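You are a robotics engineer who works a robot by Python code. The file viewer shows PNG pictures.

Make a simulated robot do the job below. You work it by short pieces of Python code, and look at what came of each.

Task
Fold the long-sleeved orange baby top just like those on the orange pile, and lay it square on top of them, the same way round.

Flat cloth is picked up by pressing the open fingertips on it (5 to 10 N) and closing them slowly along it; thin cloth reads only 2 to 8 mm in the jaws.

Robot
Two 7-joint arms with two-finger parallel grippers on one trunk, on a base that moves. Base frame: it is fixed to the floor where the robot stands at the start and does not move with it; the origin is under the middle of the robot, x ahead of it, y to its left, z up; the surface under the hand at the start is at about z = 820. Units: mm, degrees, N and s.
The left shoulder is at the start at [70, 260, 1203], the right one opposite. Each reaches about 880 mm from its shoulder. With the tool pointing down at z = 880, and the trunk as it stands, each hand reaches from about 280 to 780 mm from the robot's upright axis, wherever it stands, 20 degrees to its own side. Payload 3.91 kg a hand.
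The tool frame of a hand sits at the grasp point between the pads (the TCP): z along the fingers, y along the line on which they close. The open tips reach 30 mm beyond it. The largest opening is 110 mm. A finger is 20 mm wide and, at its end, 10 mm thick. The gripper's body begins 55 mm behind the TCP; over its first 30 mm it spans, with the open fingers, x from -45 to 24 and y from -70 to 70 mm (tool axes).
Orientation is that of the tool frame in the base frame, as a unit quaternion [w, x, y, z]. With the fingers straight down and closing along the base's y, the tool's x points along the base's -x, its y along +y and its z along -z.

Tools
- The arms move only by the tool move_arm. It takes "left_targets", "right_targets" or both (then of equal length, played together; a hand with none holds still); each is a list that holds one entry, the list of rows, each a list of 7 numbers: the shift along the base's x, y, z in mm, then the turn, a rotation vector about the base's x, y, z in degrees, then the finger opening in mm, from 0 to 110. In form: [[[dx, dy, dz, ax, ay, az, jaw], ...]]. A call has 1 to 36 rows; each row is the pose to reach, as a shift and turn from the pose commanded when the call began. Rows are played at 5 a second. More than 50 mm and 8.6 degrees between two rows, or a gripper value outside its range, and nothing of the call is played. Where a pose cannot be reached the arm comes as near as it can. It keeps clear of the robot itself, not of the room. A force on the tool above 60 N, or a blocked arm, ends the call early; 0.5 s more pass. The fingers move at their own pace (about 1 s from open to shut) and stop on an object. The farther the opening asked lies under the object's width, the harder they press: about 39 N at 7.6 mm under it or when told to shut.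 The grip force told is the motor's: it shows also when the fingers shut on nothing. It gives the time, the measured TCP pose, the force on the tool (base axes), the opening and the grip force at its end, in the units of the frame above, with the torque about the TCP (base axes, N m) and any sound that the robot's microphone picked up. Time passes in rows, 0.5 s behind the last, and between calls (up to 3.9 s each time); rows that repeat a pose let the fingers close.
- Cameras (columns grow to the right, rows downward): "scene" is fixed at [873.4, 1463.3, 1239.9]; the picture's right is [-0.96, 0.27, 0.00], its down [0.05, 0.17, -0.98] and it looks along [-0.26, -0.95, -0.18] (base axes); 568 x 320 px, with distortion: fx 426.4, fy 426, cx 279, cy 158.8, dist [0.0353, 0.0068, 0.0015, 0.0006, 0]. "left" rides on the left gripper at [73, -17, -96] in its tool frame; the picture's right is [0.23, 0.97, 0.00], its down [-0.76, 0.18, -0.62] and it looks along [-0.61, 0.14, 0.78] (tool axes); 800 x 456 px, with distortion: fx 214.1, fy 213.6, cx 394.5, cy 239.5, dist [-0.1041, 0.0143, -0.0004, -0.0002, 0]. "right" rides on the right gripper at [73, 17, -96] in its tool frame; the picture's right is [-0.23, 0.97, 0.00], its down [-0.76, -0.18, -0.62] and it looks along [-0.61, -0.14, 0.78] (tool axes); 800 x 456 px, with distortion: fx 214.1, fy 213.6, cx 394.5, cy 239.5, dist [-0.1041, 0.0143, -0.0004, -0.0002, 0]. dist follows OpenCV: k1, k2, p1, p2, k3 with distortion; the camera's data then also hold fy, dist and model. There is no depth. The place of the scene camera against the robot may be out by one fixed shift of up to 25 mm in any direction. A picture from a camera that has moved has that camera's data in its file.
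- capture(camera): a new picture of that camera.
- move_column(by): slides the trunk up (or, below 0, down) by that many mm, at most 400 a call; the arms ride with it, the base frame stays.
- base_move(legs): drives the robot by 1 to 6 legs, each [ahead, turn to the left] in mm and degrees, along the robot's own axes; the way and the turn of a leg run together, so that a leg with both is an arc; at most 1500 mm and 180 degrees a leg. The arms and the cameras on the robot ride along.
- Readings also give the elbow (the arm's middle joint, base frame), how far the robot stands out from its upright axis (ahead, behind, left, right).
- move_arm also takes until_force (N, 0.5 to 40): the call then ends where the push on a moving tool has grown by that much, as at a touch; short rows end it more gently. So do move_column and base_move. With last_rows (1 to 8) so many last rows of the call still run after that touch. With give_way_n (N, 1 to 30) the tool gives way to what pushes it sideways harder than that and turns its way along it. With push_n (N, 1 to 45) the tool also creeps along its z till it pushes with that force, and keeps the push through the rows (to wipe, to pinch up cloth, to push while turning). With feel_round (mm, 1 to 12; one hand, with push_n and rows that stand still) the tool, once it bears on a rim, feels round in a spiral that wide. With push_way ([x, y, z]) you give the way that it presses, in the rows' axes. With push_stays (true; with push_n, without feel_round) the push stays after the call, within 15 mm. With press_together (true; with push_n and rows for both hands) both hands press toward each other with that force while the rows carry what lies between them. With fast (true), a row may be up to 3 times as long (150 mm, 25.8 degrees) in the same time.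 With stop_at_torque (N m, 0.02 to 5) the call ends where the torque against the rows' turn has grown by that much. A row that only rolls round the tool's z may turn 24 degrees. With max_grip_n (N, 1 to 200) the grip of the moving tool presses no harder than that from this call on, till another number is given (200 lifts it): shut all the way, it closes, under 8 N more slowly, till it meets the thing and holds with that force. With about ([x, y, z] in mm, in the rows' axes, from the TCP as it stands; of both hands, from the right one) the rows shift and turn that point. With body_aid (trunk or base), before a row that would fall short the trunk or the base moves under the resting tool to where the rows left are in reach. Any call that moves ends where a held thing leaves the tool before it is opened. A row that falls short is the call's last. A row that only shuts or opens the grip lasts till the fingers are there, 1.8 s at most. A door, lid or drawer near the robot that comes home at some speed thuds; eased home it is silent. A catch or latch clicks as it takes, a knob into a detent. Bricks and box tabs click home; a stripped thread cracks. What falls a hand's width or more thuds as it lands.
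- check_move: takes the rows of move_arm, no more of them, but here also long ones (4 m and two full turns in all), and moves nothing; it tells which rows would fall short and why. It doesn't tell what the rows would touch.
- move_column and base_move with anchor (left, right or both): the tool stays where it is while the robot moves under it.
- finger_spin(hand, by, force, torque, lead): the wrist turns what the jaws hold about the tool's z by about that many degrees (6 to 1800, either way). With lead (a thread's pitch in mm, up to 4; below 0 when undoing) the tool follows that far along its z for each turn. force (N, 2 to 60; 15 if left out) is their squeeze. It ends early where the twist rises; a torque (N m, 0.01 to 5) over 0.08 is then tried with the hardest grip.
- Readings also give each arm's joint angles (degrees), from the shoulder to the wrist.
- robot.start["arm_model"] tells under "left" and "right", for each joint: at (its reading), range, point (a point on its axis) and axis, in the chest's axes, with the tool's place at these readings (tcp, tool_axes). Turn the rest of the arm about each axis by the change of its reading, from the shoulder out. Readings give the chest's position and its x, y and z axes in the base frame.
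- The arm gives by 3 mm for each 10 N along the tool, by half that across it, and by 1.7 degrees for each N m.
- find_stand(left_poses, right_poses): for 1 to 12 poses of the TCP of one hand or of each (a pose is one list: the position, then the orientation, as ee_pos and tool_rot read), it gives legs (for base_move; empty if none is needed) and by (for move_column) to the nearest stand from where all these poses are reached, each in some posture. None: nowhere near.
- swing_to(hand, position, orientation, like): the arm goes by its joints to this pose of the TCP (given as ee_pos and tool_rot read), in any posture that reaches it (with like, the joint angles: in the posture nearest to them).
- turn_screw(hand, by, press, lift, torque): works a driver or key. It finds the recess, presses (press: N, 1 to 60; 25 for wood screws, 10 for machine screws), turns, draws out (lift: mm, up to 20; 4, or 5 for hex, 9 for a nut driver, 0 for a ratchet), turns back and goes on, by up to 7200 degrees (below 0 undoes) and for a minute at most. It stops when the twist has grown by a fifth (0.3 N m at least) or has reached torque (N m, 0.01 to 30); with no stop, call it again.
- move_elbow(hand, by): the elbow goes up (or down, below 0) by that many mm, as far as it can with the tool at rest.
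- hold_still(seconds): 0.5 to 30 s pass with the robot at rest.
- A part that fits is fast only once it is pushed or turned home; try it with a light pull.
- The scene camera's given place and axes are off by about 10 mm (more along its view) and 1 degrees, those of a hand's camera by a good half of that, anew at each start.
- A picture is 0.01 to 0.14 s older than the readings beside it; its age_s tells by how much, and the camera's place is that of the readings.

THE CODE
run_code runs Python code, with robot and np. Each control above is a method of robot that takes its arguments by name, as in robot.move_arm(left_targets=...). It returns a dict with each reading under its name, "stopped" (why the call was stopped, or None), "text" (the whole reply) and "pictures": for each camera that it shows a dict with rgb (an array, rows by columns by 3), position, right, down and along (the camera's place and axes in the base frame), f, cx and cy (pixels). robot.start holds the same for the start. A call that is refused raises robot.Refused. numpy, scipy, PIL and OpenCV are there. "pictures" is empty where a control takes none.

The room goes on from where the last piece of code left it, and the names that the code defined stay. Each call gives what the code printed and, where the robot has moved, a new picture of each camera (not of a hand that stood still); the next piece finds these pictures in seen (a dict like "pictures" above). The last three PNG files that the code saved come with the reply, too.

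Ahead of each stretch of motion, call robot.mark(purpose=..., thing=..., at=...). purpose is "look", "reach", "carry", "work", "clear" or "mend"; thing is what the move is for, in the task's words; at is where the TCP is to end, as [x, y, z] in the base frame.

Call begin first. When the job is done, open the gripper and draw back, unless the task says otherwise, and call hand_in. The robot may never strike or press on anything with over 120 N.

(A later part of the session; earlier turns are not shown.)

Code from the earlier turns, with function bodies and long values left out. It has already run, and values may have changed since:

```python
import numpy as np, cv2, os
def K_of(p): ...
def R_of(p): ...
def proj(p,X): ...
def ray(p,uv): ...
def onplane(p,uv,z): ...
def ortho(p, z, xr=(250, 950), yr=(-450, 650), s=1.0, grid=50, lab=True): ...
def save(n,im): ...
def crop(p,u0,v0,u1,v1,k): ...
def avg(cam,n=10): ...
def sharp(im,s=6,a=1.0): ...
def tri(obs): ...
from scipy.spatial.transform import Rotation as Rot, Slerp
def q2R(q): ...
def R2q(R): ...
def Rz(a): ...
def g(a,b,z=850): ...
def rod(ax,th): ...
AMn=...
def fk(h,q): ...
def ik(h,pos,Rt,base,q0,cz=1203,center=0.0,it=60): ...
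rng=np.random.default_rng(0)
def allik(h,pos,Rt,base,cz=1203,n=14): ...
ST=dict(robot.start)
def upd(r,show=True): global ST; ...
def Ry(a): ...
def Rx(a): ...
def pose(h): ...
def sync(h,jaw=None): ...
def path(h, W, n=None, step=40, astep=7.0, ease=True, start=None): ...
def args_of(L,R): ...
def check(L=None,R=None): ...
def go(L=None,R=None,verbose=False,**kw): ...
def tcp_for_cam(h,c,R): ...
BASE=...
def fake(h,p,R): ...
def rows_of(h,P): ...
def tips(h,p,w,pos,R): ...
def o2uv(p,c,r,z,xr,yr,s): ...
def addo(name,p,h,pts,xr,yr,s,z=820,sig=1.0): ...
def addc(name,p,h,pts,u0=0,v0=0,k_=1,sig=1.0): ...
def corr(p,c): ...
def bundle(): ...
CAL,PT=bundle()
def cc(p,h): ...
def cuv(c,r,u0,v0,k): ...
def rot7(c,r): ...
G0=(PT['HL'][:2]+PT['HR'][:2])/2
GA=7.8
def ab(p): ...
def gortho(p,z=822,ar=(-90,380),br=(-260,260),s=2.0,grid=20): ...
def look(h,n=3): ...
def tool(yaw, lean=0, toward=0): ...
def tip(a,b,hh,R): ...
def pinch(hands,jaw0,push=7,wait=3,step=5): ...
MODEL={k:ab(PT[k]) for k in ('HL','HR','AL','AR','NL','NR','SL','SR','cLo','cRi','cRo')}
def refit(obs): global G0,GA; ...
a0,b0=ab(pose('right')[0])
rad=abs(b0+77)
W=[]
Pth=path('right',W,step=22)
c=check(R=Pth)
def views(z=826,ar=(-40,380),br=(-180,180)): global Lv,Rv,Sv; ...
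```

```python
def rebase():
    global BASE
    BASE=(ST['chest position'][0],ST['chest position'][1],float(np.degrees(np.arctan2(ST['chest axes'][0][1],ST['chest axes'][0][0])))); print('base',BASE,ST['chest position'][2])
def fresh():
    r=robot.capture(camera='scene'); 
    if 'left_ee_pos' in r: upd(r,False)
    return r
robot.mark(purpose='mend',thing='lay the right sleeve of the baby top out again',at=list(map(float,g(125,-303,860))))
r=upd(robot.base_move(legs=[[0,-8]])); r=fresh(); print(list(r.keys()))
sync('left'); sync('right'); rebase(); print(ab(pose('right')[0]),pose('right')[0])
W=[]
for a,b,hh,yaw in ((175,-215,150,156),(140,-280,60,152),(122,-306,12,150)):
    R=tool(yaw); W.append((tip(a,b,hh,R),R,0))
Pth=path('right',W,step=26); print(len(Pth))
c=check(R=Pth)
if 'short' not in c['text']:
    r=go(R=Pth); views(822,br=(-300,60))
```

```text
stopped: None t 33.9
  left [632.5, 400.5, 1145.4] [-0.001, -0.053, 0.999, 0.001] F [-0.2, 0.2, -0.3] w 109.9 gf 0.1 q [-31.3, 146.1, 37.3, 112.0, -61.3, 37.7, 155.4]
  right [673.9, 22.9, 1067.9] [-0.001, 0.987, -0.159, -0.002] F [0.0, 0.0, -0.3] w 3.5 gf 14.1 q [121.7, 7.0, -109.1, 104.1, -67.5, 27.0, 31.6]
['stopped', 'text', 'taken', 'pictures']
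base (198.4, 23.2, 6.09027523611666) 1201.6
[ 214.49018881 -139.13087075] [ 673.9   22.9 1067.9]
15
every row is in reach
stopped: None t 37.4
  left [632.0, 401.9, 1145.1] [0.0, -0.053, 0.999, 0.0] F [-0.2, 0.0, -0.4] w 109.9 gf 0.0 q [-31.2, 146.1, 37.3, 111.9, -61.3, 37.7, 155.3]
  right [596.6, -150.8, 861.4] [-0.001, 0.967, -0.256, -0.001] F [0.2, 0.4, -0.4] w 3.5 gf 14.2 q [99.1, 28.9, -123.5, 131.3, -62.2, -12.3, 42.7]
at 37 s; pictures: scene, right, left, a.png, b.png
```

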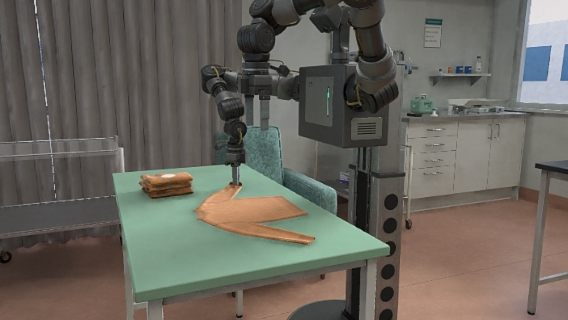

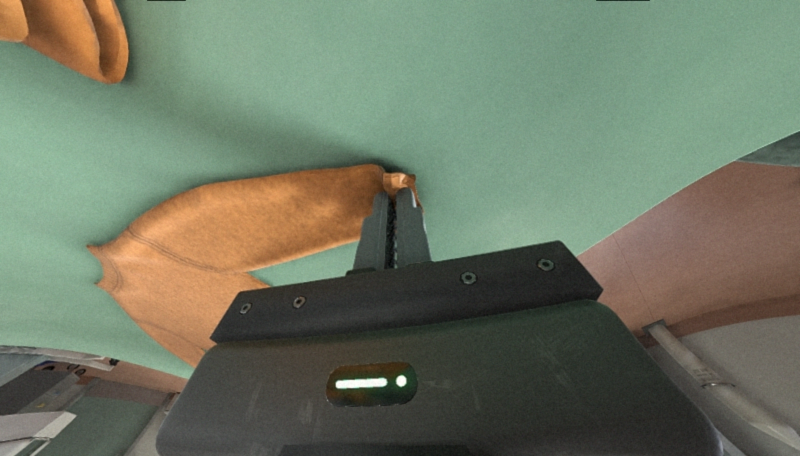

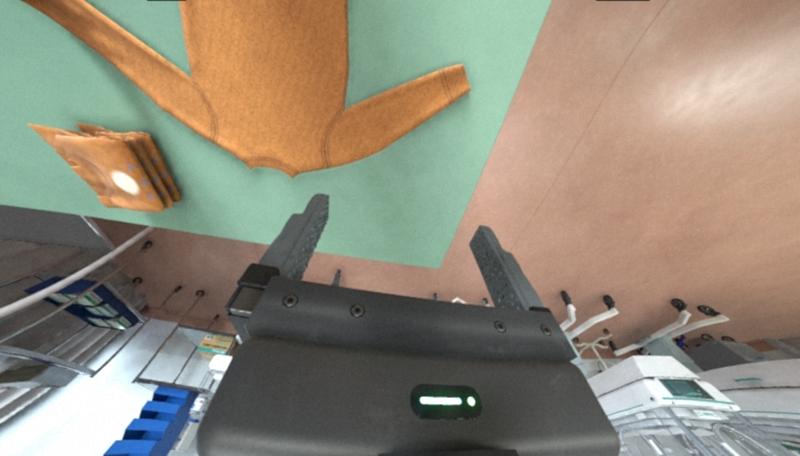

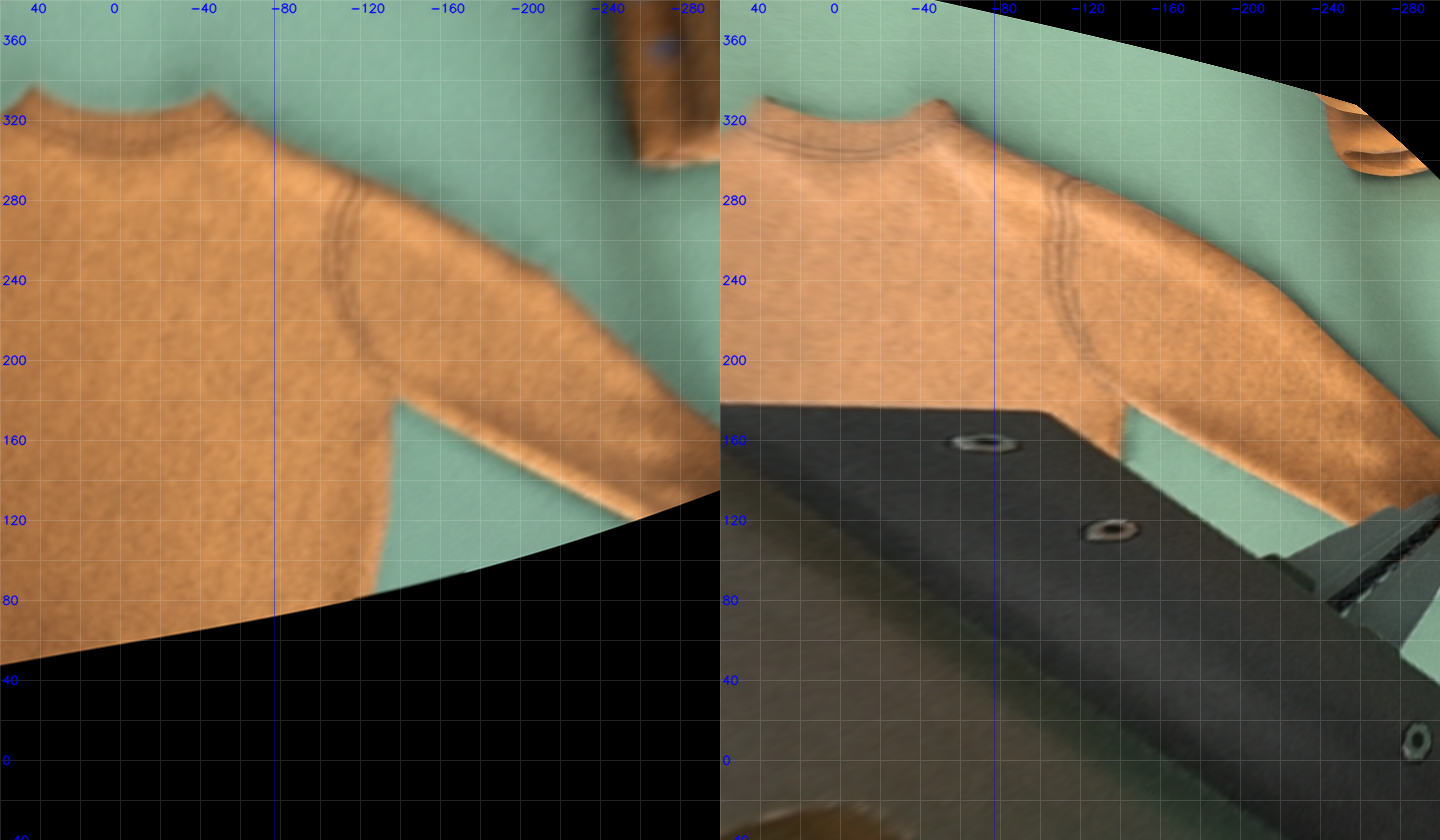

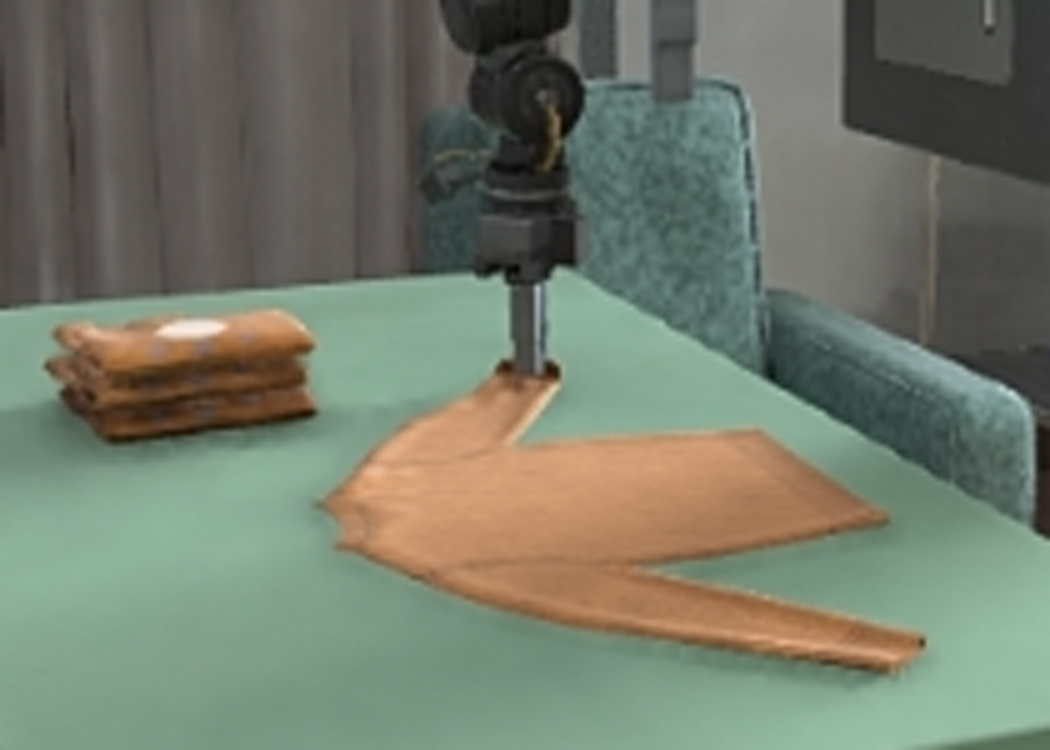

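```python
sync('right'); sync('left')
Rl=tool(205); pl=g(240,-20,1010)
q,e,el=ik('left',pl,Rl,BASE,[100,5,-115,90,-68,0,-30],center=10); print(q,e,el)
q2,e,el=ik('left',g(228,-160,850),tool(208),BASE,q); print(q2,e,el)
robot.mark(purpose='reach',thing='root of the right sleeve of the baby top',at=list(map(float,g(228,-160,852))))
r=upd(robot.swing_to(hand='left',position=list(map(float,pl)),orientation=list(map(float,R2q(Rl))),like=list(map(float,q))))
print(r['text'][:400]); sync('left')
Lv=look('left'); save('a.png',gortho(Lv,822,ar=(-40,380),br=(-340,360),s=2))
```

```text
[ 115    8 -114  101  -65   21   21] 0.0 [ 584  348 1353]
[  96  -16 -121   77  -60   13   26] 0.0 [ 609  201 1223]
Traceback (most recent call last):
  File "code26", line 7, in <module>
    r=upd(robot.swing_to(hand='left',position=list(map(float,pl)),orientation=list(map(float,R2q(Rl))),like=list(map(float,q))))
          ~~~~~~~~~~~~~~^^^^^^^^^^^^^^^^^^^^^^^^^^^^^^^^^^^^^^^^^^^^^^^^^^^^^^^^^^^^^^^^^^^^^^^^^^^^^^^^^^^^^^^^^^^^^^^^^^^^^^^
Refused: it found no way there; nothing moved
at 37 s; pictures: scene
```

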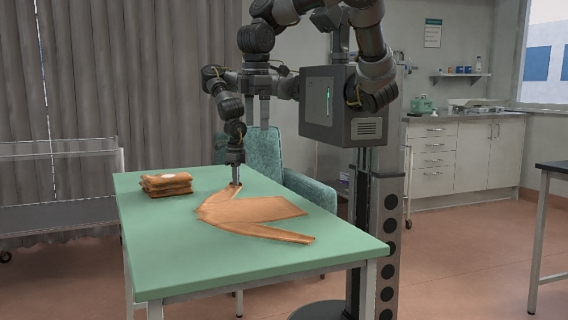

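```python
def fkb(h,q,cz=None):
    a,R,pts,_=fk(h,q); B=Rz(BASE[2]); o=np.array([BASE[0],BASE[1],cz or ST['chest position'][2]])
    return B.apply(a)+o, B*Rot.from_matrix(R), B.apply(pts)+o
def corridor(h,qa,qb,n=15):
    P=np.array([fkb(h,qa+(qb-qa)*t)[0] for t in np.linspace(0,1,n)])
    d=P[-1]-P[0]; t=np.clip((P-P[0])@d/(d@d+1e-9),0,1)
    dev=np.linalg.norm(P-P[0]-t[:,None]*d,axis=1).max()
    return dev,min(P[0,2],P[-1,2])-P[:,2].min(),np.linalg.norm(np.diff(P,axis=0),axis=1).sum()
qa=np.array(ST['left_joint angles']); qb=q.astype(float)
print('direct',corridor('left',qa,qb))
for t in np.linspace(0,1,9):
    p,R,pts=fkb('left',qa+(qb-qa)*t); print(round(t,2),(qa+(qb-qa)*t).round(0),p.round(0),R.apply([0,0,1]).round(2),pts[3].round(0))
rg=AMn['left']['rg']; best=[]
for i in range(2500):
    qm=np.array([rng.uniform(0,130),rng.uniform(45,100),rng.uniform(-130,0),rng.uniform(100,140),rng.uniform(-80,-30),rng.uniform(-10,50),80])
    p,R,pts=fkb('left',qm)
    if p[2]<1020 or R.apply([0,0,1])[2]>-0.8: continue
    c1=corridor('left',qa,qm,9); c2=corridor('left',qm,qb,9)
    if max(c1[0],c2[0])<160 and max(c1[1],c2[1])<35: best.append((round(c1[2]+c2[2]),qm.round(0),p.round(0),np.round(c1),np.round(c2)))
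best.sort(key=lambda t:t[0])
for b in best[:6]: print(b)
```

```text
direct (np.float64(212.37205095834958), np.float64(41.40498003501227), np.float64(793.800912129326))
0.0 [-31. 146.  37. 112. -61.  38. 155.] [ 633.  400. 1146.] [ 0.  0. -1.] [ 408.  504. 1466.]
0.12 [-13. 129.  18. 111. -62.  36. 139.] [ 588.  528. 1161.] [ 0.17 -0.12 -0.98] [ 293.  585. 1433.]
0.25 [  5. 112.  -1. 109. -62.  34. 122.] [ 549.  584. 1108.] [ 0.3  -0.3  -0.91] [ 221.  641. 1342.]
0.38 [ 24.  94. -19. 108. -63.  31. 105.] [ 558.  556. 1029.] [ 0.34 -0.52 -0.78] [ 219.  667. 1230.]
0.5 [ 42.  77. -38. 106. -63.  29.  88.] [605. 460. 976.] [ 0.26 -0.71 -0.65] [ 288.  661. 1140.]
0.62 [ 60.  60. -57. 105. -64.  27.  71.] [650. 330. 967.] [ 0.07 -0.8  -0.6 ] [ 399.  622. 1110.]
0.75 [ 78.  43. -76. 104. -64.  25.  55.] [665. 212. 980.] [-0.13 -0.71 -0.7 ] [ 509.  553. 1149.]
0.88 [ 97.  25. -95. 102. -65.  23.  38.] [666. 145. 989.] [-0.18 -0.43 -0.89] [ 577.  459. 1240.]
1.0 [ 115.    8. -114.  101.  -65.   21.   21.] [ 687.  144. 1008.] [-0.01 -0.01 -1.  ] [ 584.  350. 1350.]
(723, array([ 25.,  93.,  -8., 123., -73.,  26.,  80.]), array([ 527.,  505., 1054.]), array([ 88.,   0., 281.]), array([ 39.,  10., 441.]))
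(723, array([ 22.,  98.,  -3., 140., -77.,  30.,  80.]), array([ 452.,  465., 1051.]), array([ 79.,   0., 284.]), array([ 46.,  11., 439.]))
(756, array([ 39.,  97., -34., 128., -64.,  30.,  80.]), array([ 488.,  477., 1022.]), array([117.,   0., 345.]), array([ 33.,  24., 411.]))
(756, array([ 75.,  89., -48., 140., -78.,  35.,  80.]), array([ 466.,  422., 1064.]), array([146.,   0., 391.]), array([ 13.,   0., 365.]))
(844, array([ 98.,  96., -65., 132., -80.,  34.,  80.]), array([ 485.,  483., 1107.]), array([129.,   0., 423.]), array([ 46.,   0., 421.]))
(876, array([ 85.,  90., -64., 127., -76.,   6.,  80.]), array([ 563.,  530., 1056.]), array([149.,   0., 458.]), array([ 39.,   0., 418.]))
at 37 s; pictures: none, as the robot has not moved
```

```python
cands=[]
for a in (140,180,220):
  for b in (0,40,80,120):
    for z in (990,1030):
        pl=g(a,b,z); q,e,el=ik('left',pl,tool(205),BASE,[112,15,-110,110,-68,15,10],center=5)
        if e>1: continue
        c=corridor('left',qa,q.astype(float)); cands.append((a,b,z,q,np.round(c)))
for c in cands: print(c)
```

```text
(140, 0, 990, array([ 115,   12, -111,  125,  -64,   11,   41]), array([197.,   8., 722.]))
(140, 0, 1030, array([ 120,   13, -109,  125,  -64,   17,   41]), array([188.,  16., 701.]))
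(140, 40, 990, array([ 115,   18, -112,  129,  -65,   10,   37]), array([200.,   9., 688.]))
(140, 40, 1030, array([ 121,   19, -110,  129,  -65,   17,   38]), array([191.,  19., 664.]))
(140, 80, 990, array([ 115,   24, -113,  131,  -66,   10,   33]), array([206.,  13., 661.]))
(140, 80, 1030, array([ 121,   25, -111,  131,  -66,   16,   33]), array([196.,  22., 640.]))
(140, 120, 990, array([ 116,   31, -114,  133,  -67,    9,   28]), array([213.,  18., 638.]))
(140, 120, 1030, array([ 122,   32, -113,  133,  -68,   16,   28]), array([204.,  27., 618.]))
(180, 0, 990, array([ 114,   12, -112,  117,  -64,   14,   32]), array([202.,  15., 739.]))
(180, 0, 1030, array([ 119,   12, -111,  117,  -64,   19,   32]), array([195.,  25., 723.]))
(180, 40, 990, array([ 114,   18, -113,  120,  -65,   13,   29]), array([207.,  18., 709.]))
(180, 40, 1030, array([ 120,   18, -112,  120,  -65,   18,   29]), array([198.,  30., 692.]))
(180, 80, 990, array([ 115,   24, -114,  122,  -67,   12,   25]), array([214.,  25., 685.]))
(180, 80, 1030, array([ 120,   24, -113,  122,  -67,   18,   25]), array([204.,  33., 668.]))
(180, 120, 990, array([ 115,   30, -115,  124,  -68,   11,   20]), array([221.,  27., 664.]))
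(180, 120, 1030, array([ 121,   30, -115,  124,  -68,   17,   20]), array([211.,  37., 649.]))
(220, 0, 990, array([ 113,   11, -114,  107,  -65,   16,   24]), array([214.,  29., 773.]))
(220, 0, 1030, array([ 118,   11, -113,  108,  -65,   21,   24]), array([205.,  39., 754.]))
(220, 40, 990, array([ 113,   17, -115,  111,  -66,   15,   21]), array([219.,  30., 740.]))
(220, 40, 1030, array([ 119,   17, -114,  111,  -66,   20,   21]), array([207.,  43., 725.]))
(220, 80, 990, array([ 114,   23, -115,  113,  -67,   14,   17]), array([223.,  35., 716.]))
(220, 80, 1030, array([ 119,   23, -115,  113,  -67,   20,   17]), array([212.,  44., 700.]))
(220, 120, 990, array([ 114,   28, -116,  114,  -68,   13,   13]), array([230.,  37., 701.]))
(220, 120, 1030, array([ 120,   28, -117,  114,  -69,   19,   13]), array([221.,  50., 687.]))
at 37 s; pictures: none, as the robot has not moved
```

```python
pl=g(140,0,1040); q,e,el=ik('left',pl,tool(205),BASE,[120,13,-109,125,-64,17,41],center=5); print(q,corridor('left',qa,q.astype(float)))
r=upd(robot.swing_to(hand='left',position=list(map(float,pl)),orientation=list(map(float,R2q(tool(205)))),like=list(map(float,q))))
print(r['text'][:300]); sync('left')
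Lv=look('left'); save('a.png',gortho(Lv,822,ar=(-40,380),br=(-340,360),s=2))
```

```text
[ 122   13 -108  125  -63   19   41] (np.float64(183.89746978901584), np.float64(17.548338883348606), np.float64(697.0140587227334))
Traceback (most recent call last):
  File "code29", line 3, in <module>
    r=upd(robot.swing_to(hand='left',position=list(map(float,pl)),orientation=list(map(float,R2q(tool(205)))),like=list(map(float,q))))
          ~~~~~~~~~~~~~~^^^^^^^^^^^^^^^^^^^^^^^^^^^^^^^^^^^^^^^^^^^^^^^^^^^^^^^^^^^^^^^^^^^^^^^^^^^^^^^^^^^^^^^^^^^^^^^^^^^^^^^^^^^^^^
Refused: it found no way there; nothing moved
at 37 s; pictures: scene
```

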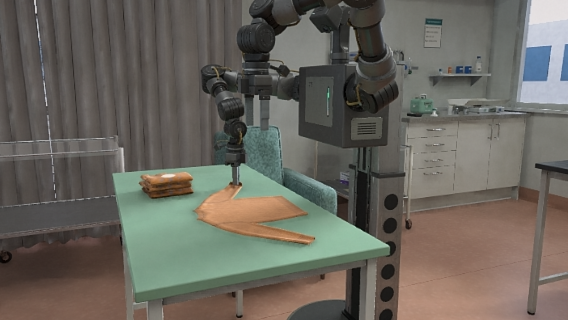

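```python
cl=[]
for i in range(3000):
    qm=np.array([rng.uniform(60,135),rng.uniform(30,80),rng.uniform(-120,-50),rng.uniform(110,140),rng.uniform(-80,-50),rng.uniform(0,40),rng.uniform(20,60)])
    p,R,pts=fkb('left',qm)
    if p[2]<1020 or R.apply([0,0,1])[2]>-0.93: continue
    c1=corridor('left',qa,qm,9)
    if c1[0]<165 and c1[1]<25: cl.append((c1[2]+np.linalg.norm(p-g(228,-160,900)),qm,p,R,c1))
cl.sort(key=lambda t:t[0])
for c in cl[:8]: print(round(c[0]),c[1].round(0),c[2].round(0),c[3].apply([0,0,1]).round(2),np.round(c[4]))
for c in cl[:8]:
    try:
        r=upd(robot.swing_to(hand='left',position=list(map(float,c[2])),orientation=list(map(float,R2q(c[3]))),like=list(map(float,c[1])))); sync('left'); print('went',c[1].round(0)); break
    except robot.Refused as e: print('refused',e)
```

```text
at 37 s; pictures: none, as the robot has not moved
```

```python
cl=[]
for i in range(6000):
    qm=np.array([rng.uniform(10,110),rng.uniform(60,88),rng.uniform(-90,0),rng.uniform(110,140),rng.uniform(-82,-50),rng.uniform(10,45),80])
    p,R,pts=fkb('left',qm)
    if p[2]<1000 or R.apply([0,0,1])[2]>-0.75: continue
    c1=corridor('left',qa,qm,9)
    if c1[0]<150 and c1[1]<25: cl.append((c1[2]+np.linalg.norm(p-g(228,-160,900)),qm,p,R,c1))
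cl.sort(key=lambda t:t[0])
for c in cl[:8]: print(round(c[0]),c[1].round(0),c[2].round(0),c[3].apply([0,0,1]).round(2),np.round(c[4]))
for c in cl[:8]:
    try:
        r=upd(robot.swing_to(hand='left',position=list(map(float,c[2])),orientation=list(map(float,R2q(c[3]))),like=list(map(float,c[1])))); sync('left'); print('went',c[1].round(0)); break
    except robot.Refused as e: print('refused',e)
```

```text
764 [ 36.  81.  -2. 139. -79.  18.  80.] [ 542.  427. 1088.] [ 0.44 -0.44 -0.78] [103.   0. 278.]
769 [ 18.  88.  -9. 127. -58.  12.  80.] [ 575.  462. 1022.] [ 0.45 -0.46 -0.76] [102.   0. 281.]
771 [ 28.  80.  -6. 135. -75.  25.  80.] [ 517.  403. 1034.] [ 0.21 -0.59 -0.78] [119.   0. 316.]
775 [ 26.  82.  -6. 129. -73.  27.  80.] [ 532.  428. 1042.] [ 0.24 -0.6  -0.76] [113.   0. 301.]
779 [ 22.  84.  -3. 134. -75.  25.  80.] [ 509.  428. 1027.] [ 0.2  -0.54 -0.82] [107.   0. 301.]
788 [ 46.  81.  -8. 135. -82.  40.  80.] [ 497.  404. 1109.] [ 0.16 -0.63 -0.76] [110.   0. 297.]
805 [ 27.  75. -12. 127. -76.  21.  80.] [ 549.  415. 1000.] [ 0.23 -0.61 -0.76] [140.   0. 359.]
806 [ 57.  76. -25. 135. -79.  36.  80.] [ 515.  374. 1087.] [ 0.11 -0.64 -0.76] [145.   0. 356.]
stopped: None t 40.4
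  left [541.7, 427.2, 1087.7] [0.322, 0.505, 0.797, -0.07] F [-0.9, -0.1, 0.1] w 109.9 gf 0.0 q [39.0, 83.2, -6.6, 139.2, -75.8, 18.0, 80.1]
  right [596.0, -150.4, 861.3] [-0.001, 0.965, -0.261, -0.001] F [0.2, -0.1, -0.1] w 3.5 gf 14.1 q [99.1, 28.8, -123.4, 131.4, -62.3, -12.3, 43.4]
went [ 36.  81.  -2. 139. -79.  18.  80.]
at 40 s; pictures: scene, left
```

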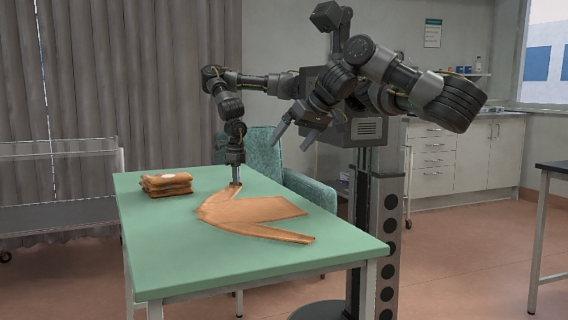

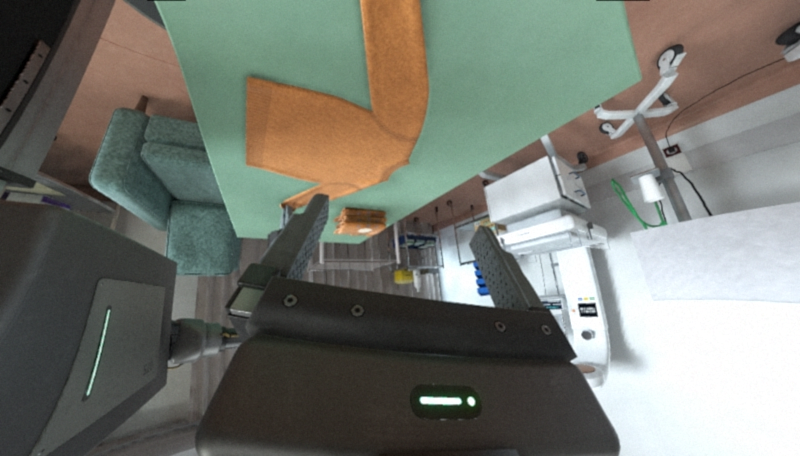

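```python
Rl=tool(205); pl=g(240,-60,985)
q,e,el=ik('left',pl,Rl,BASE,[112,5,-115,100,-65,18,21],center=5); print(q,e,corridor('left',np.array(ST['left_joint angles']),q.astype(float)))
r=upd(robot.swing_to(hand='left',position=list(map(float,pl)),orientation=list(map(float,R2q(Rl))),like=list(map(float,q))))
sync('left')
Lv=look('left'); save('a.png',gortho(Lv,822,ar=(-40,380),br=(-340,360),s=2))
```

```text
[ 112    2 -114   96  -65   19   23] 0.0 (np.float64(49.32681556629733), np.float64(1.3048232327762435), np.float64(418.48684878767267))
stopped: None t 43.7
  left [692.4, 103.9, 984.6] [-0.001, 0.976, 0.218, 0.0] F [-1.3, 0.2, 0.0] w 109.9 gf 0.0 q [112.0, 1.4, -114.3, 95.7, -64.5, 19.7, 23.0]
  right [596.2, -150.7, 861.1] [-0.001, 0.965, -0.261, -0.001] F [-0.3, 0.3, -0.3] w 3.5 gf 14.4 q [98.9, 28.8, -123.4, 131.3, -62.3, -12.5, 43.3]
at 44 s; pictures: scene, left, a.png
```

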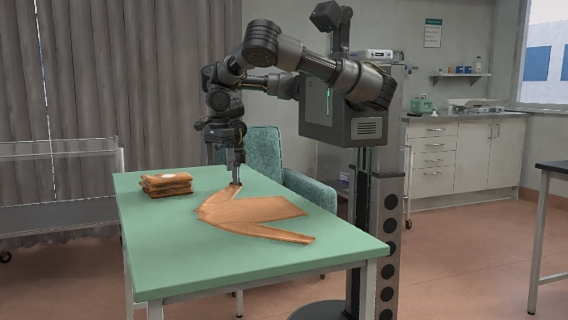

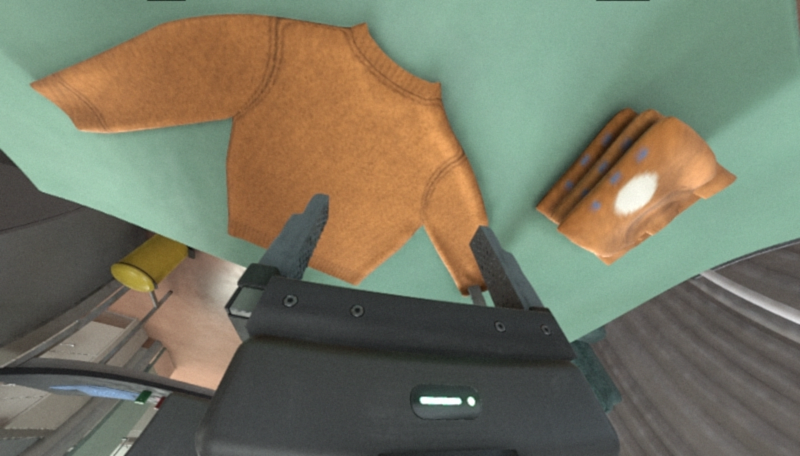

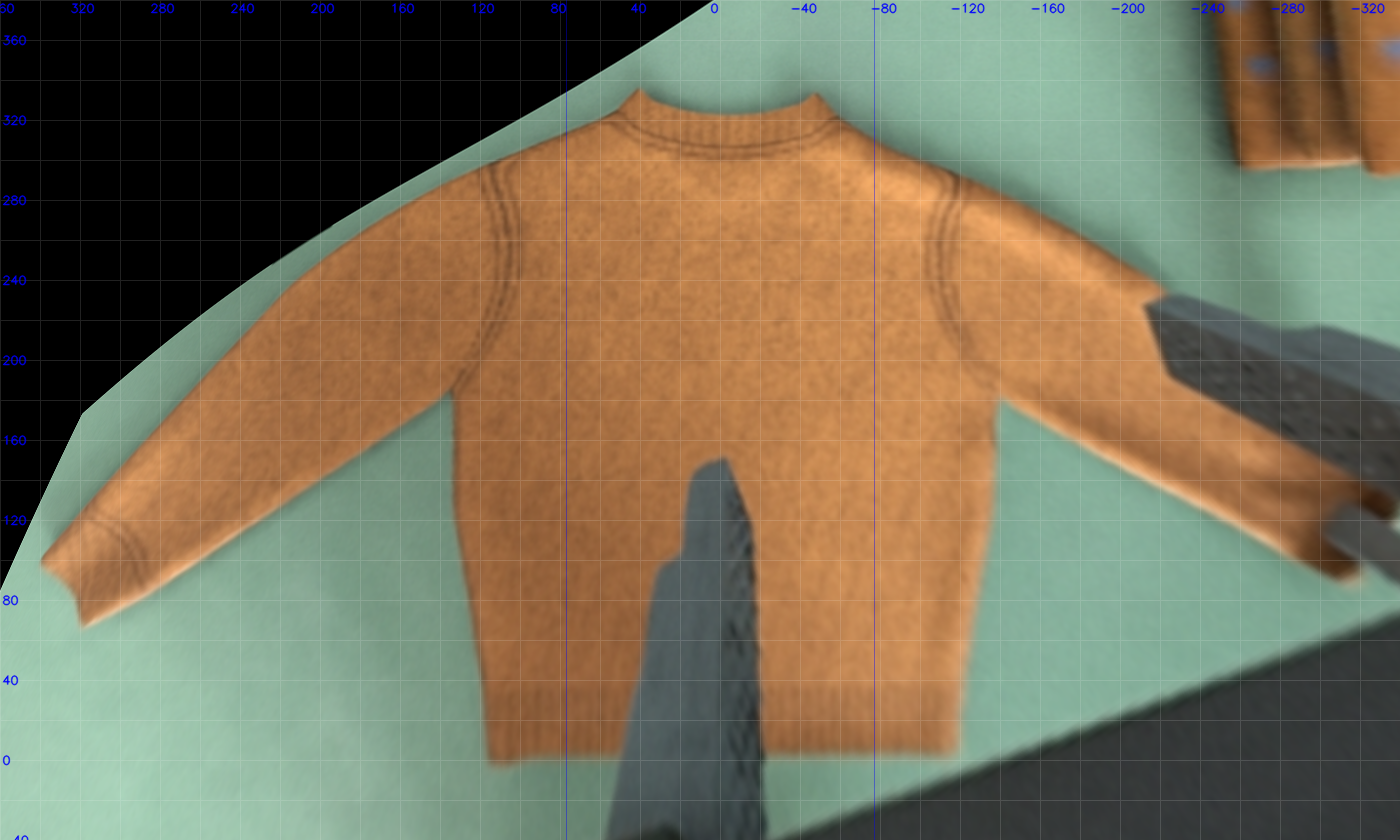

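```python
refit(dict(HL=(-1,116),HR=(3,-119),AL=(185,134),AR=(182,-139),NL=(336,40),NR=(334,-48)))
RL=tool(208); RR=tool(148,17,58)
PL=path('left',[(tip(229,-145,55,RL),RL,45),(tip(226,-160,18,RL),RL,32)],n=9)
PR=path('right',[(tip(131,-291,20,RR),RR,0)],n=9)
c=check(L=PL,R=PR)
if 'short' not in c['text']:
    robot.mark(purpose='reach',thing='root of the right sleeve of the baby top',at=list(map(float,tip(226,-160,3,RL))))
    r=go(L=PL,R=PR)
    r=go(L=[(tip(226,-160,hh,RL),RL,32) for hh in (12,7,3,-1,-5)],until_force=3)
    if r['stopped']:
        r=pinch(['left'],32,wait=2,step=7); views(822,br=(-300,60))
```

```text
frame [447.1 140.6] 4.77 res 4.4
every row is in reach
stopped: None t 45.9
  left [685.6, 0.1, 866.7] [0.002, 0.97, 0.241, 0.0] F [-0.8, 0.2, 0.0] w 33.6 gf 0.0 q [97.3, -15.2, -118.3, 78.0, -61.4, 12.9, 26.5]
  right [596.8, -146.0, 867.0] [-0.14, 0.95, -0.277, 0.042] F [0.0, 0.2, -0.4] w 3.5 gf 14.4 q [94.9, 40.9, -120.6, 138.1, -54.0, -28.0, 35.9]
stopped: stopped in row 5 (left hand): the force on the tool changed by as much as was asked; the commanded pose now lies on the row's line, as far along as the tool got t 47.5
  left [685.8, -0.4, 852.8] [0.002, 0.97, 0.241, 0.0] F [0.0, 0.0, 1.7] w 29.0 gf 0.4 q [96.2, -16.0, -120.4, 76.9, -59.5, 12.7, 26.5]
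  right [596.7, -146.0, 867.2] [-0.141, 0.949, -0.277, 0.042] F [-0.2, -0.2, -0.3] w 3.5 gf 14.1 q [94.9, 40.9, -120.6, 138.0, -54.0, -28.0, 35.8]
  sync left err 8.8
stopped: None t 54.6
  left [685.9, -0.6, 852.3] [0.001, 0.97, 0.242, 0.0] F [-0.9, 0.5, 7.4] w 4.1 gf 11.3 q [96.1, -16.1, -120.4, 76.6, -59.7, 12.8, 26.5]
  right [596.4, -145.9, 867.4] [-0.141, 0.949, -0.277, 0.042] F [0.1, 0.1, -0.7] w 3.5 gf 13.4 q [94.9, 40.9, -120.6, 138.0, -54.0, -28.0, 35.8]
  sync left err 0.5
at 55 s; pictures: scene, right, left, a.png, b.png
```

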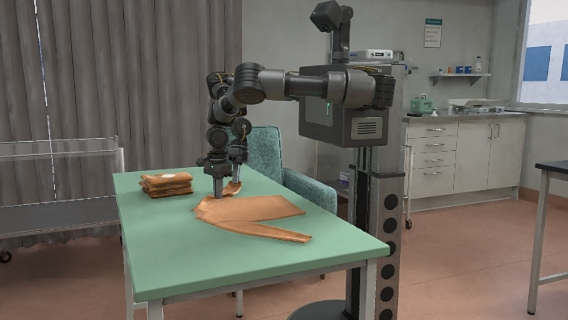

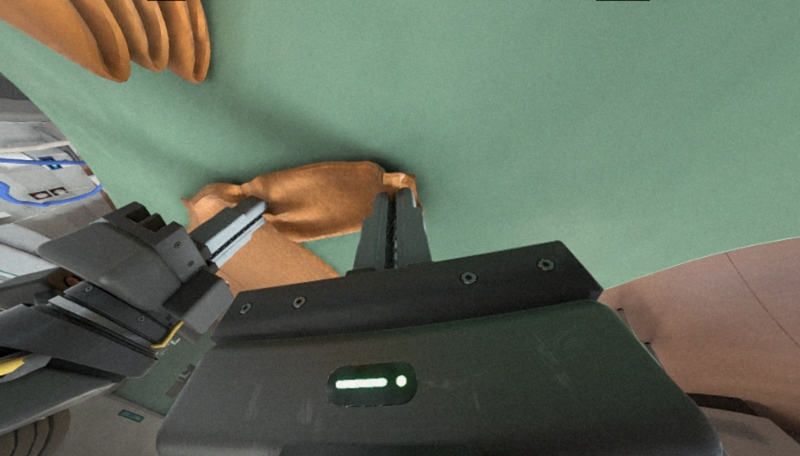

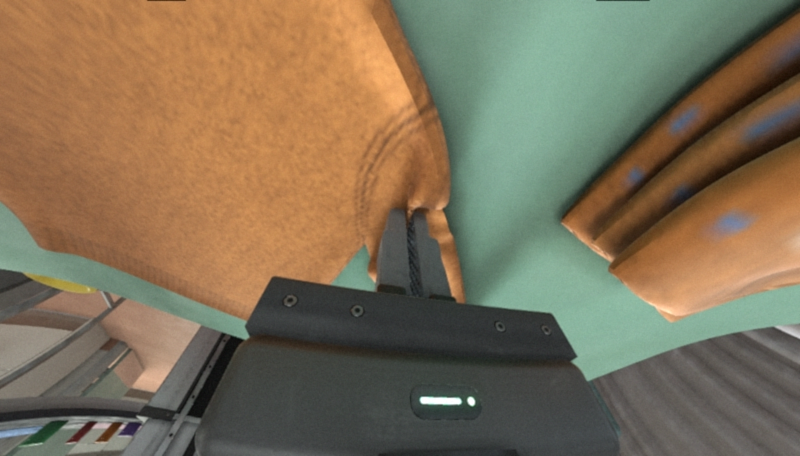

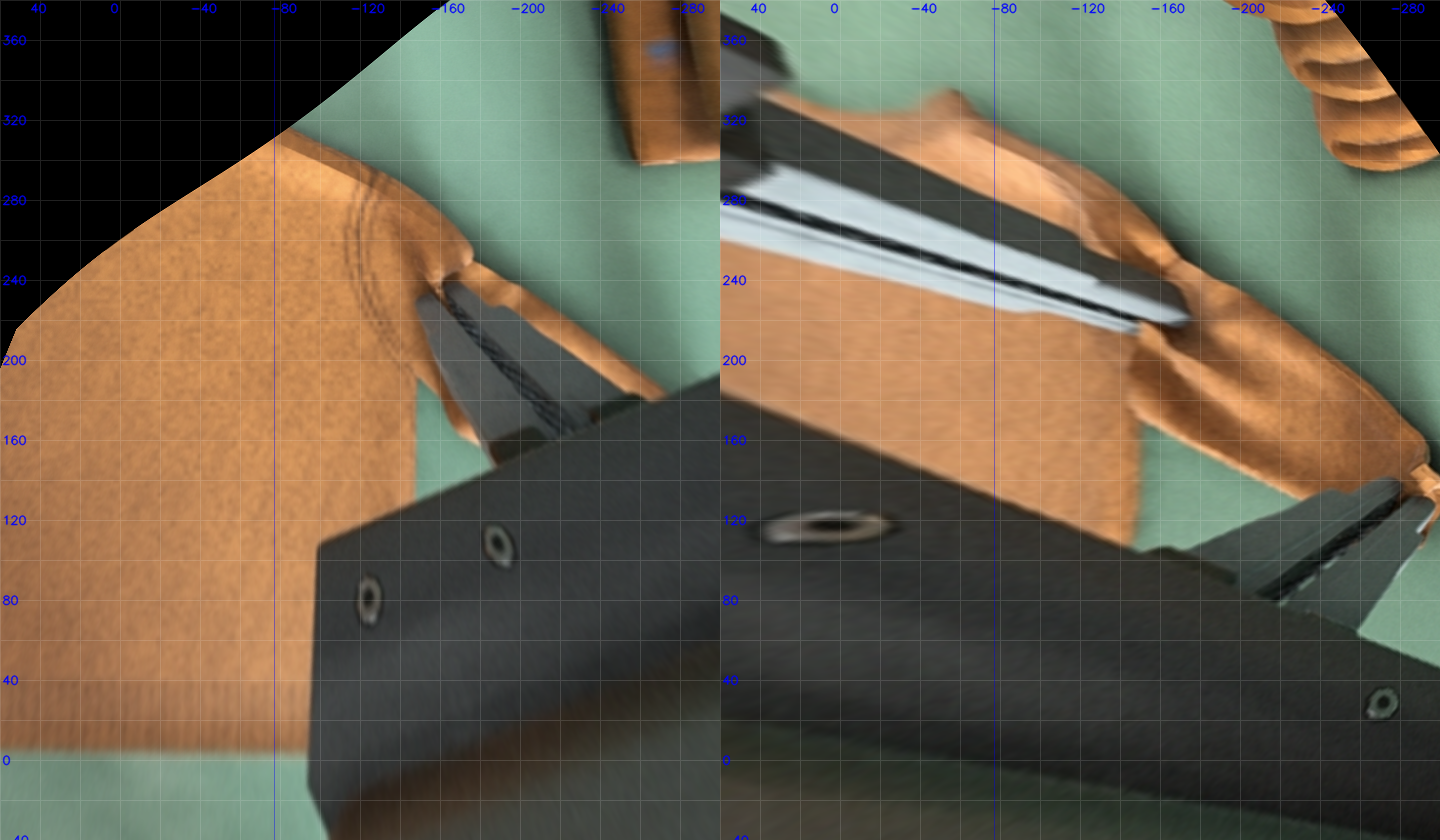

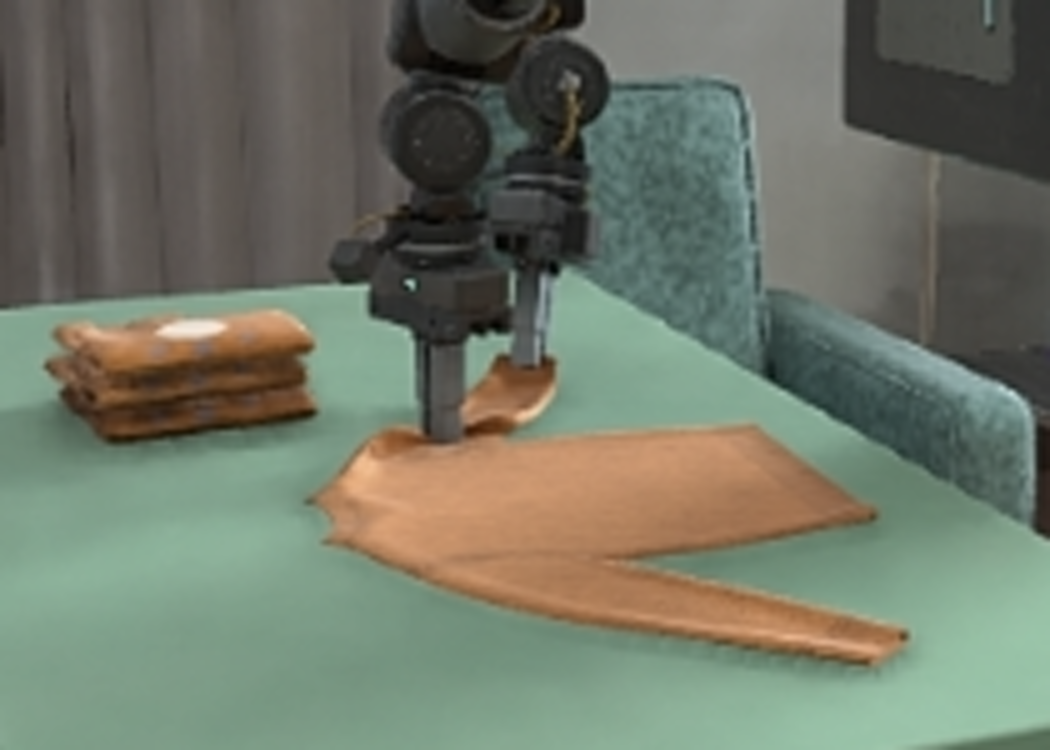

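```python
save('a.png',gortho(Lv,822,ar=(-40,380),br=(-200,200),s=2))
for nm,uv in dict(HL=(876,515),HR=(755,425),AL=(600,558),NL=(322,541),NR=(305,502),cLo=(876,664)).items():
    print(nm,ab(onplane(Sv,[cuv(*uv,130,110,5)],821)[0]).round(0),MODEL[nm].round(0))
print(ab(onplane(Lv,[(43,248),(365,245)],821)).round(0))
```

```text
HL [  8. 102.] [ -0. 119.]
HR [   5. -122.] [   0. -119.]
AL [195. 122.] [183. 138.]
NL [344.  34.] [339.  44.]
NR [342. -48.] [338. -45.]
cLo [108. 331.] [103. 342.]
[[  -3.  109.]
 [ 190. -150.]]
at 55 s; pictures: a.png
```

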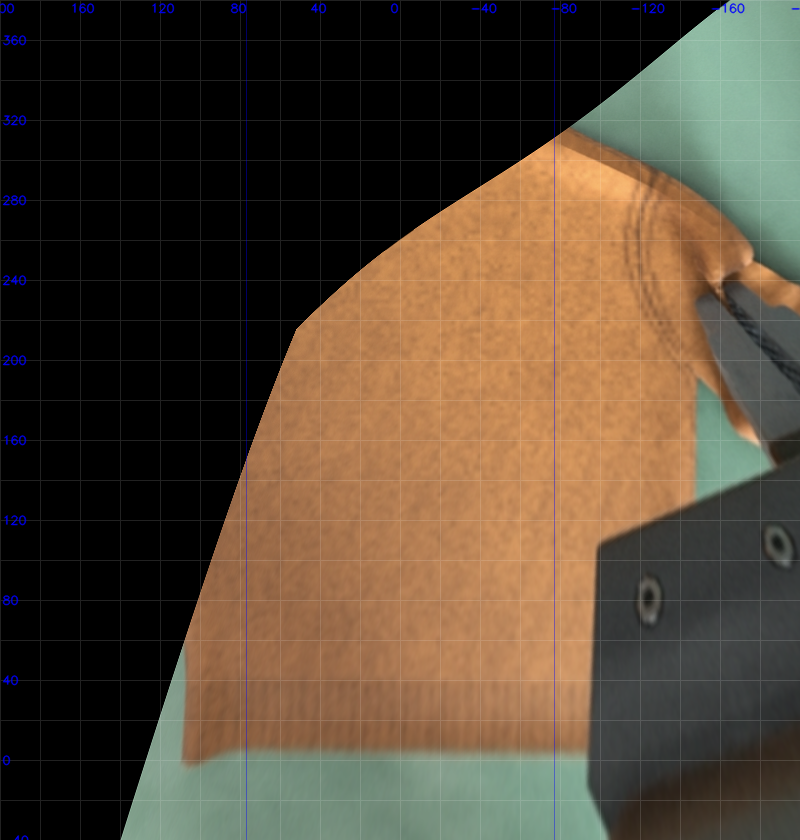

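```python
G0=g(4,-10)[:2]; print(ab(pose('left')[0]),ab(pose('right')[0]+pose('right')[1].apply([0,0,30])))
def sidefold(sg,aP,bP,yawP0,yawC0,phi0,dist,n=20,bend=-12,hend=14,lean=17,hC=30):
    # sg=-1 right side, +1 left side; returns paths of root hand and cuff hand
    P=[];C=[]; r0=abs(bP)-77; r1=77-abs(bend)*(1 if bend*sg>0 else -1)
    for i in range(1,n+1):
        u=i/n; u=u*u*(3-2*u)*0.6+0.4*u; th=np.pi*u; r=r0+(r1-r0)*u
        b=sg*(77+r*np.cos(th)); hh=3+(hend-3)*u+0.92*r*np.sin(th)
        R=tool(yawP0+sg*43*u); P.append((tip(aP,b,hh,R),R,0))
        phi=phi0+(180-phi0)*u**1.2; d=dist
        Rc=tool(yawC0+(phi-phi0),lean,phi+GA+180)
        C.append((tip(aP+d*np.cos(np.radians(phi)),b+d*np.sin(np.radians(phi)),20+(hC-20)*u+65*np.sin(th)**0.8,Rc),Rc,0))
    return P,C
PL,PR=sidefold(-1,222,-150,208,148,234,163)
c=check(L=PL,R=PR)
if 'short' not in c['text']:
    robot.mark(purpose='work',thing='fold the right side and sleeve of the baby top in',at=list(map(float,PL[-1][0])))
    r=go(L=PL,R=PR); views()
```

```text
[ 222.17403064 -150.55050588] [ 126.22446752 -280.97859886]
right hand would fall short: row 5, 6, 7, 8, 9, 10, 11, 12, 20 (row 5: joint 3, 4 at its end (1 is at the shoulder); short by 7.0 mm and 1.0 degrees; the last pose is in reach with the trunk moved by -100.0 mm; with body_aid the robot looks for a place from which the rows are in reach)
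at 55 s; pictures: scene
```

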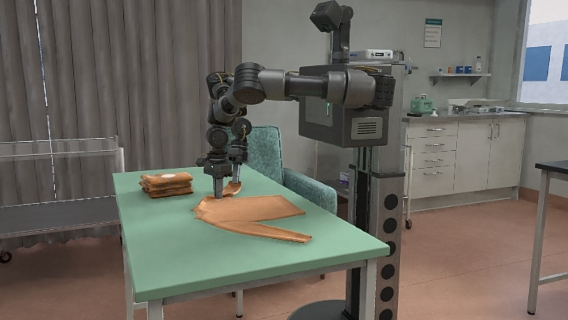

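```python
def sidefold(sg,aP,bP,yawP0,yawC0,phi0,dist,n=20,bend=-12,hend=14,lean0=17,lean=8,lean1=5,hC=30,hmid=65,pw=1.2):
    P=[];C=[]; r0=abs(bP)-77; r1=77-abs(bend)*(1 if bend*sg>0 else -1)
    for i in range(1,n+1):
        u=i/n; u=u*u*(3-2*u)*0.6+0.4*u; th=np.pi*u; r=r0+(r1-r0)*u
        b=sg*(77+r*np.cos(th)); hh=3+(hend-3)*u+0.92*r*np.sin(th)
        R=tool(yawP0+sg*43*u); P.append((tip(aP,b,hh,R),R,0))
        phi=phi0+(180-phi0)*u**pw; d=dist
        Rc=tool(yawC0+(phi-phi0),np.interp(u,[0,.2,.7,1],[lean0,lean,lean,lean1]),phi+GA+180)
        C.append((tip(aP+d*np.cos(np.radians(phi)),b+d*np.sin(np.radians(phi)),20+(hC-20)*u+hmid*np.sin(th)**0.8,Rc),Rc,0))
    return P,C
def ikpath(h,P,cz=None,base=None):
    q=np.array(ST[h+'_joint angles']); out=[]
    for p,R,j in P:
        q,e,el=ik(h,p,R,base or BASE,q,cz or ST['chest position'][2]); out.append(e)
    return out,q
for ln in (10,6,2):
    PL,PR=sidefold(-1,222,-150,208,148,234,163,lean=ln,lean1=ln,hmid=55)
    print(ln,ikpath('right',PR)); c=check(L=PL,R=PR)
```

```text
10 ([0.0, 0.0, 0.0, 0.0, 0.0, 0.0, 1.5, 1.3, 0.0, 0.0, 0.0, 0.0, 0.0, 0.0, 0.0, 0.0, 0.0, 0.0, 0.0, 0.0], array([  96,  -21, -108,  114,  -77,  -10,  137]))
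every row is in reach
6 ([0.0, 0.0, 0.0, 0.0, 0.0, 0.0, 0.0, 0.0, 0.0, 0.0, 0.0, 0.0, 0.0, 0.0, 0.0, 0.0, 0.0, 0.0, 0.0, 0.0], array([ 102,  -21, -114,  113,  -64,   -5,  134]))
every row is in reach
2 ([0.0, 0.0, 0.0, 0.0, 0.0, 0.0, 0.0, 0.0, 0.0, 0.0, 0.0, 0.0, 0.0, 0.0, 0.0, 0.0, 0.0, 0.0, 0.0, 0.0], array([ 101,  -19, -113,  112,  -62,   -1,  131]))
every row is in reach
at 55 s; pictures: scene
```

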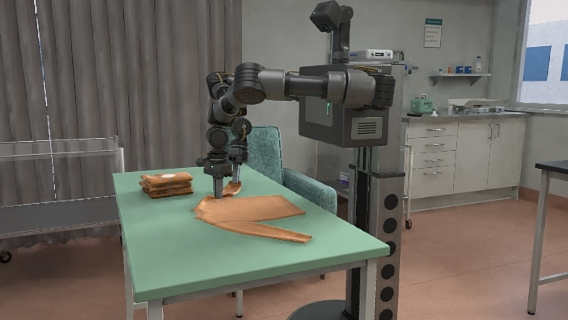

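```python
PL,PR=sidefold(-1,222,-150,208,148,234,163,lean=8,lean1=8,hmid=55)
c=check(L=PL,R=PR)
if 'short' not in c['text']:
    robot.mark(purpose='work',thing='fold the right side and sleeve of the baby top in',at=list(map(float,PL[-1][0])))
    r=go(L=PL,R=PR); views()
```

```text
every row is in reach
stopped: None t 59.1
  left [674.3, 138.4, 860.7] [-0.001, 0.991, -0.133, 0.0] F [-0.5, 0.0, 0.6] w 4.1 gf 10.9 q [102.9, 1.8, -128.0, 99.0, -51.2, 7.2, -16.0]
  right [506.8, 123.9, 878.5] [-0.048, 0.727, -0.684, 0.047] F [0.5, 0.1, 0.1] w 3.5 gf 13.9 q [100.3, -21.4, -112.2, 114.0, -68.1, -6.7, 136.1]
at 59 s; pictures: scene, right, left, a.png, b.png
```

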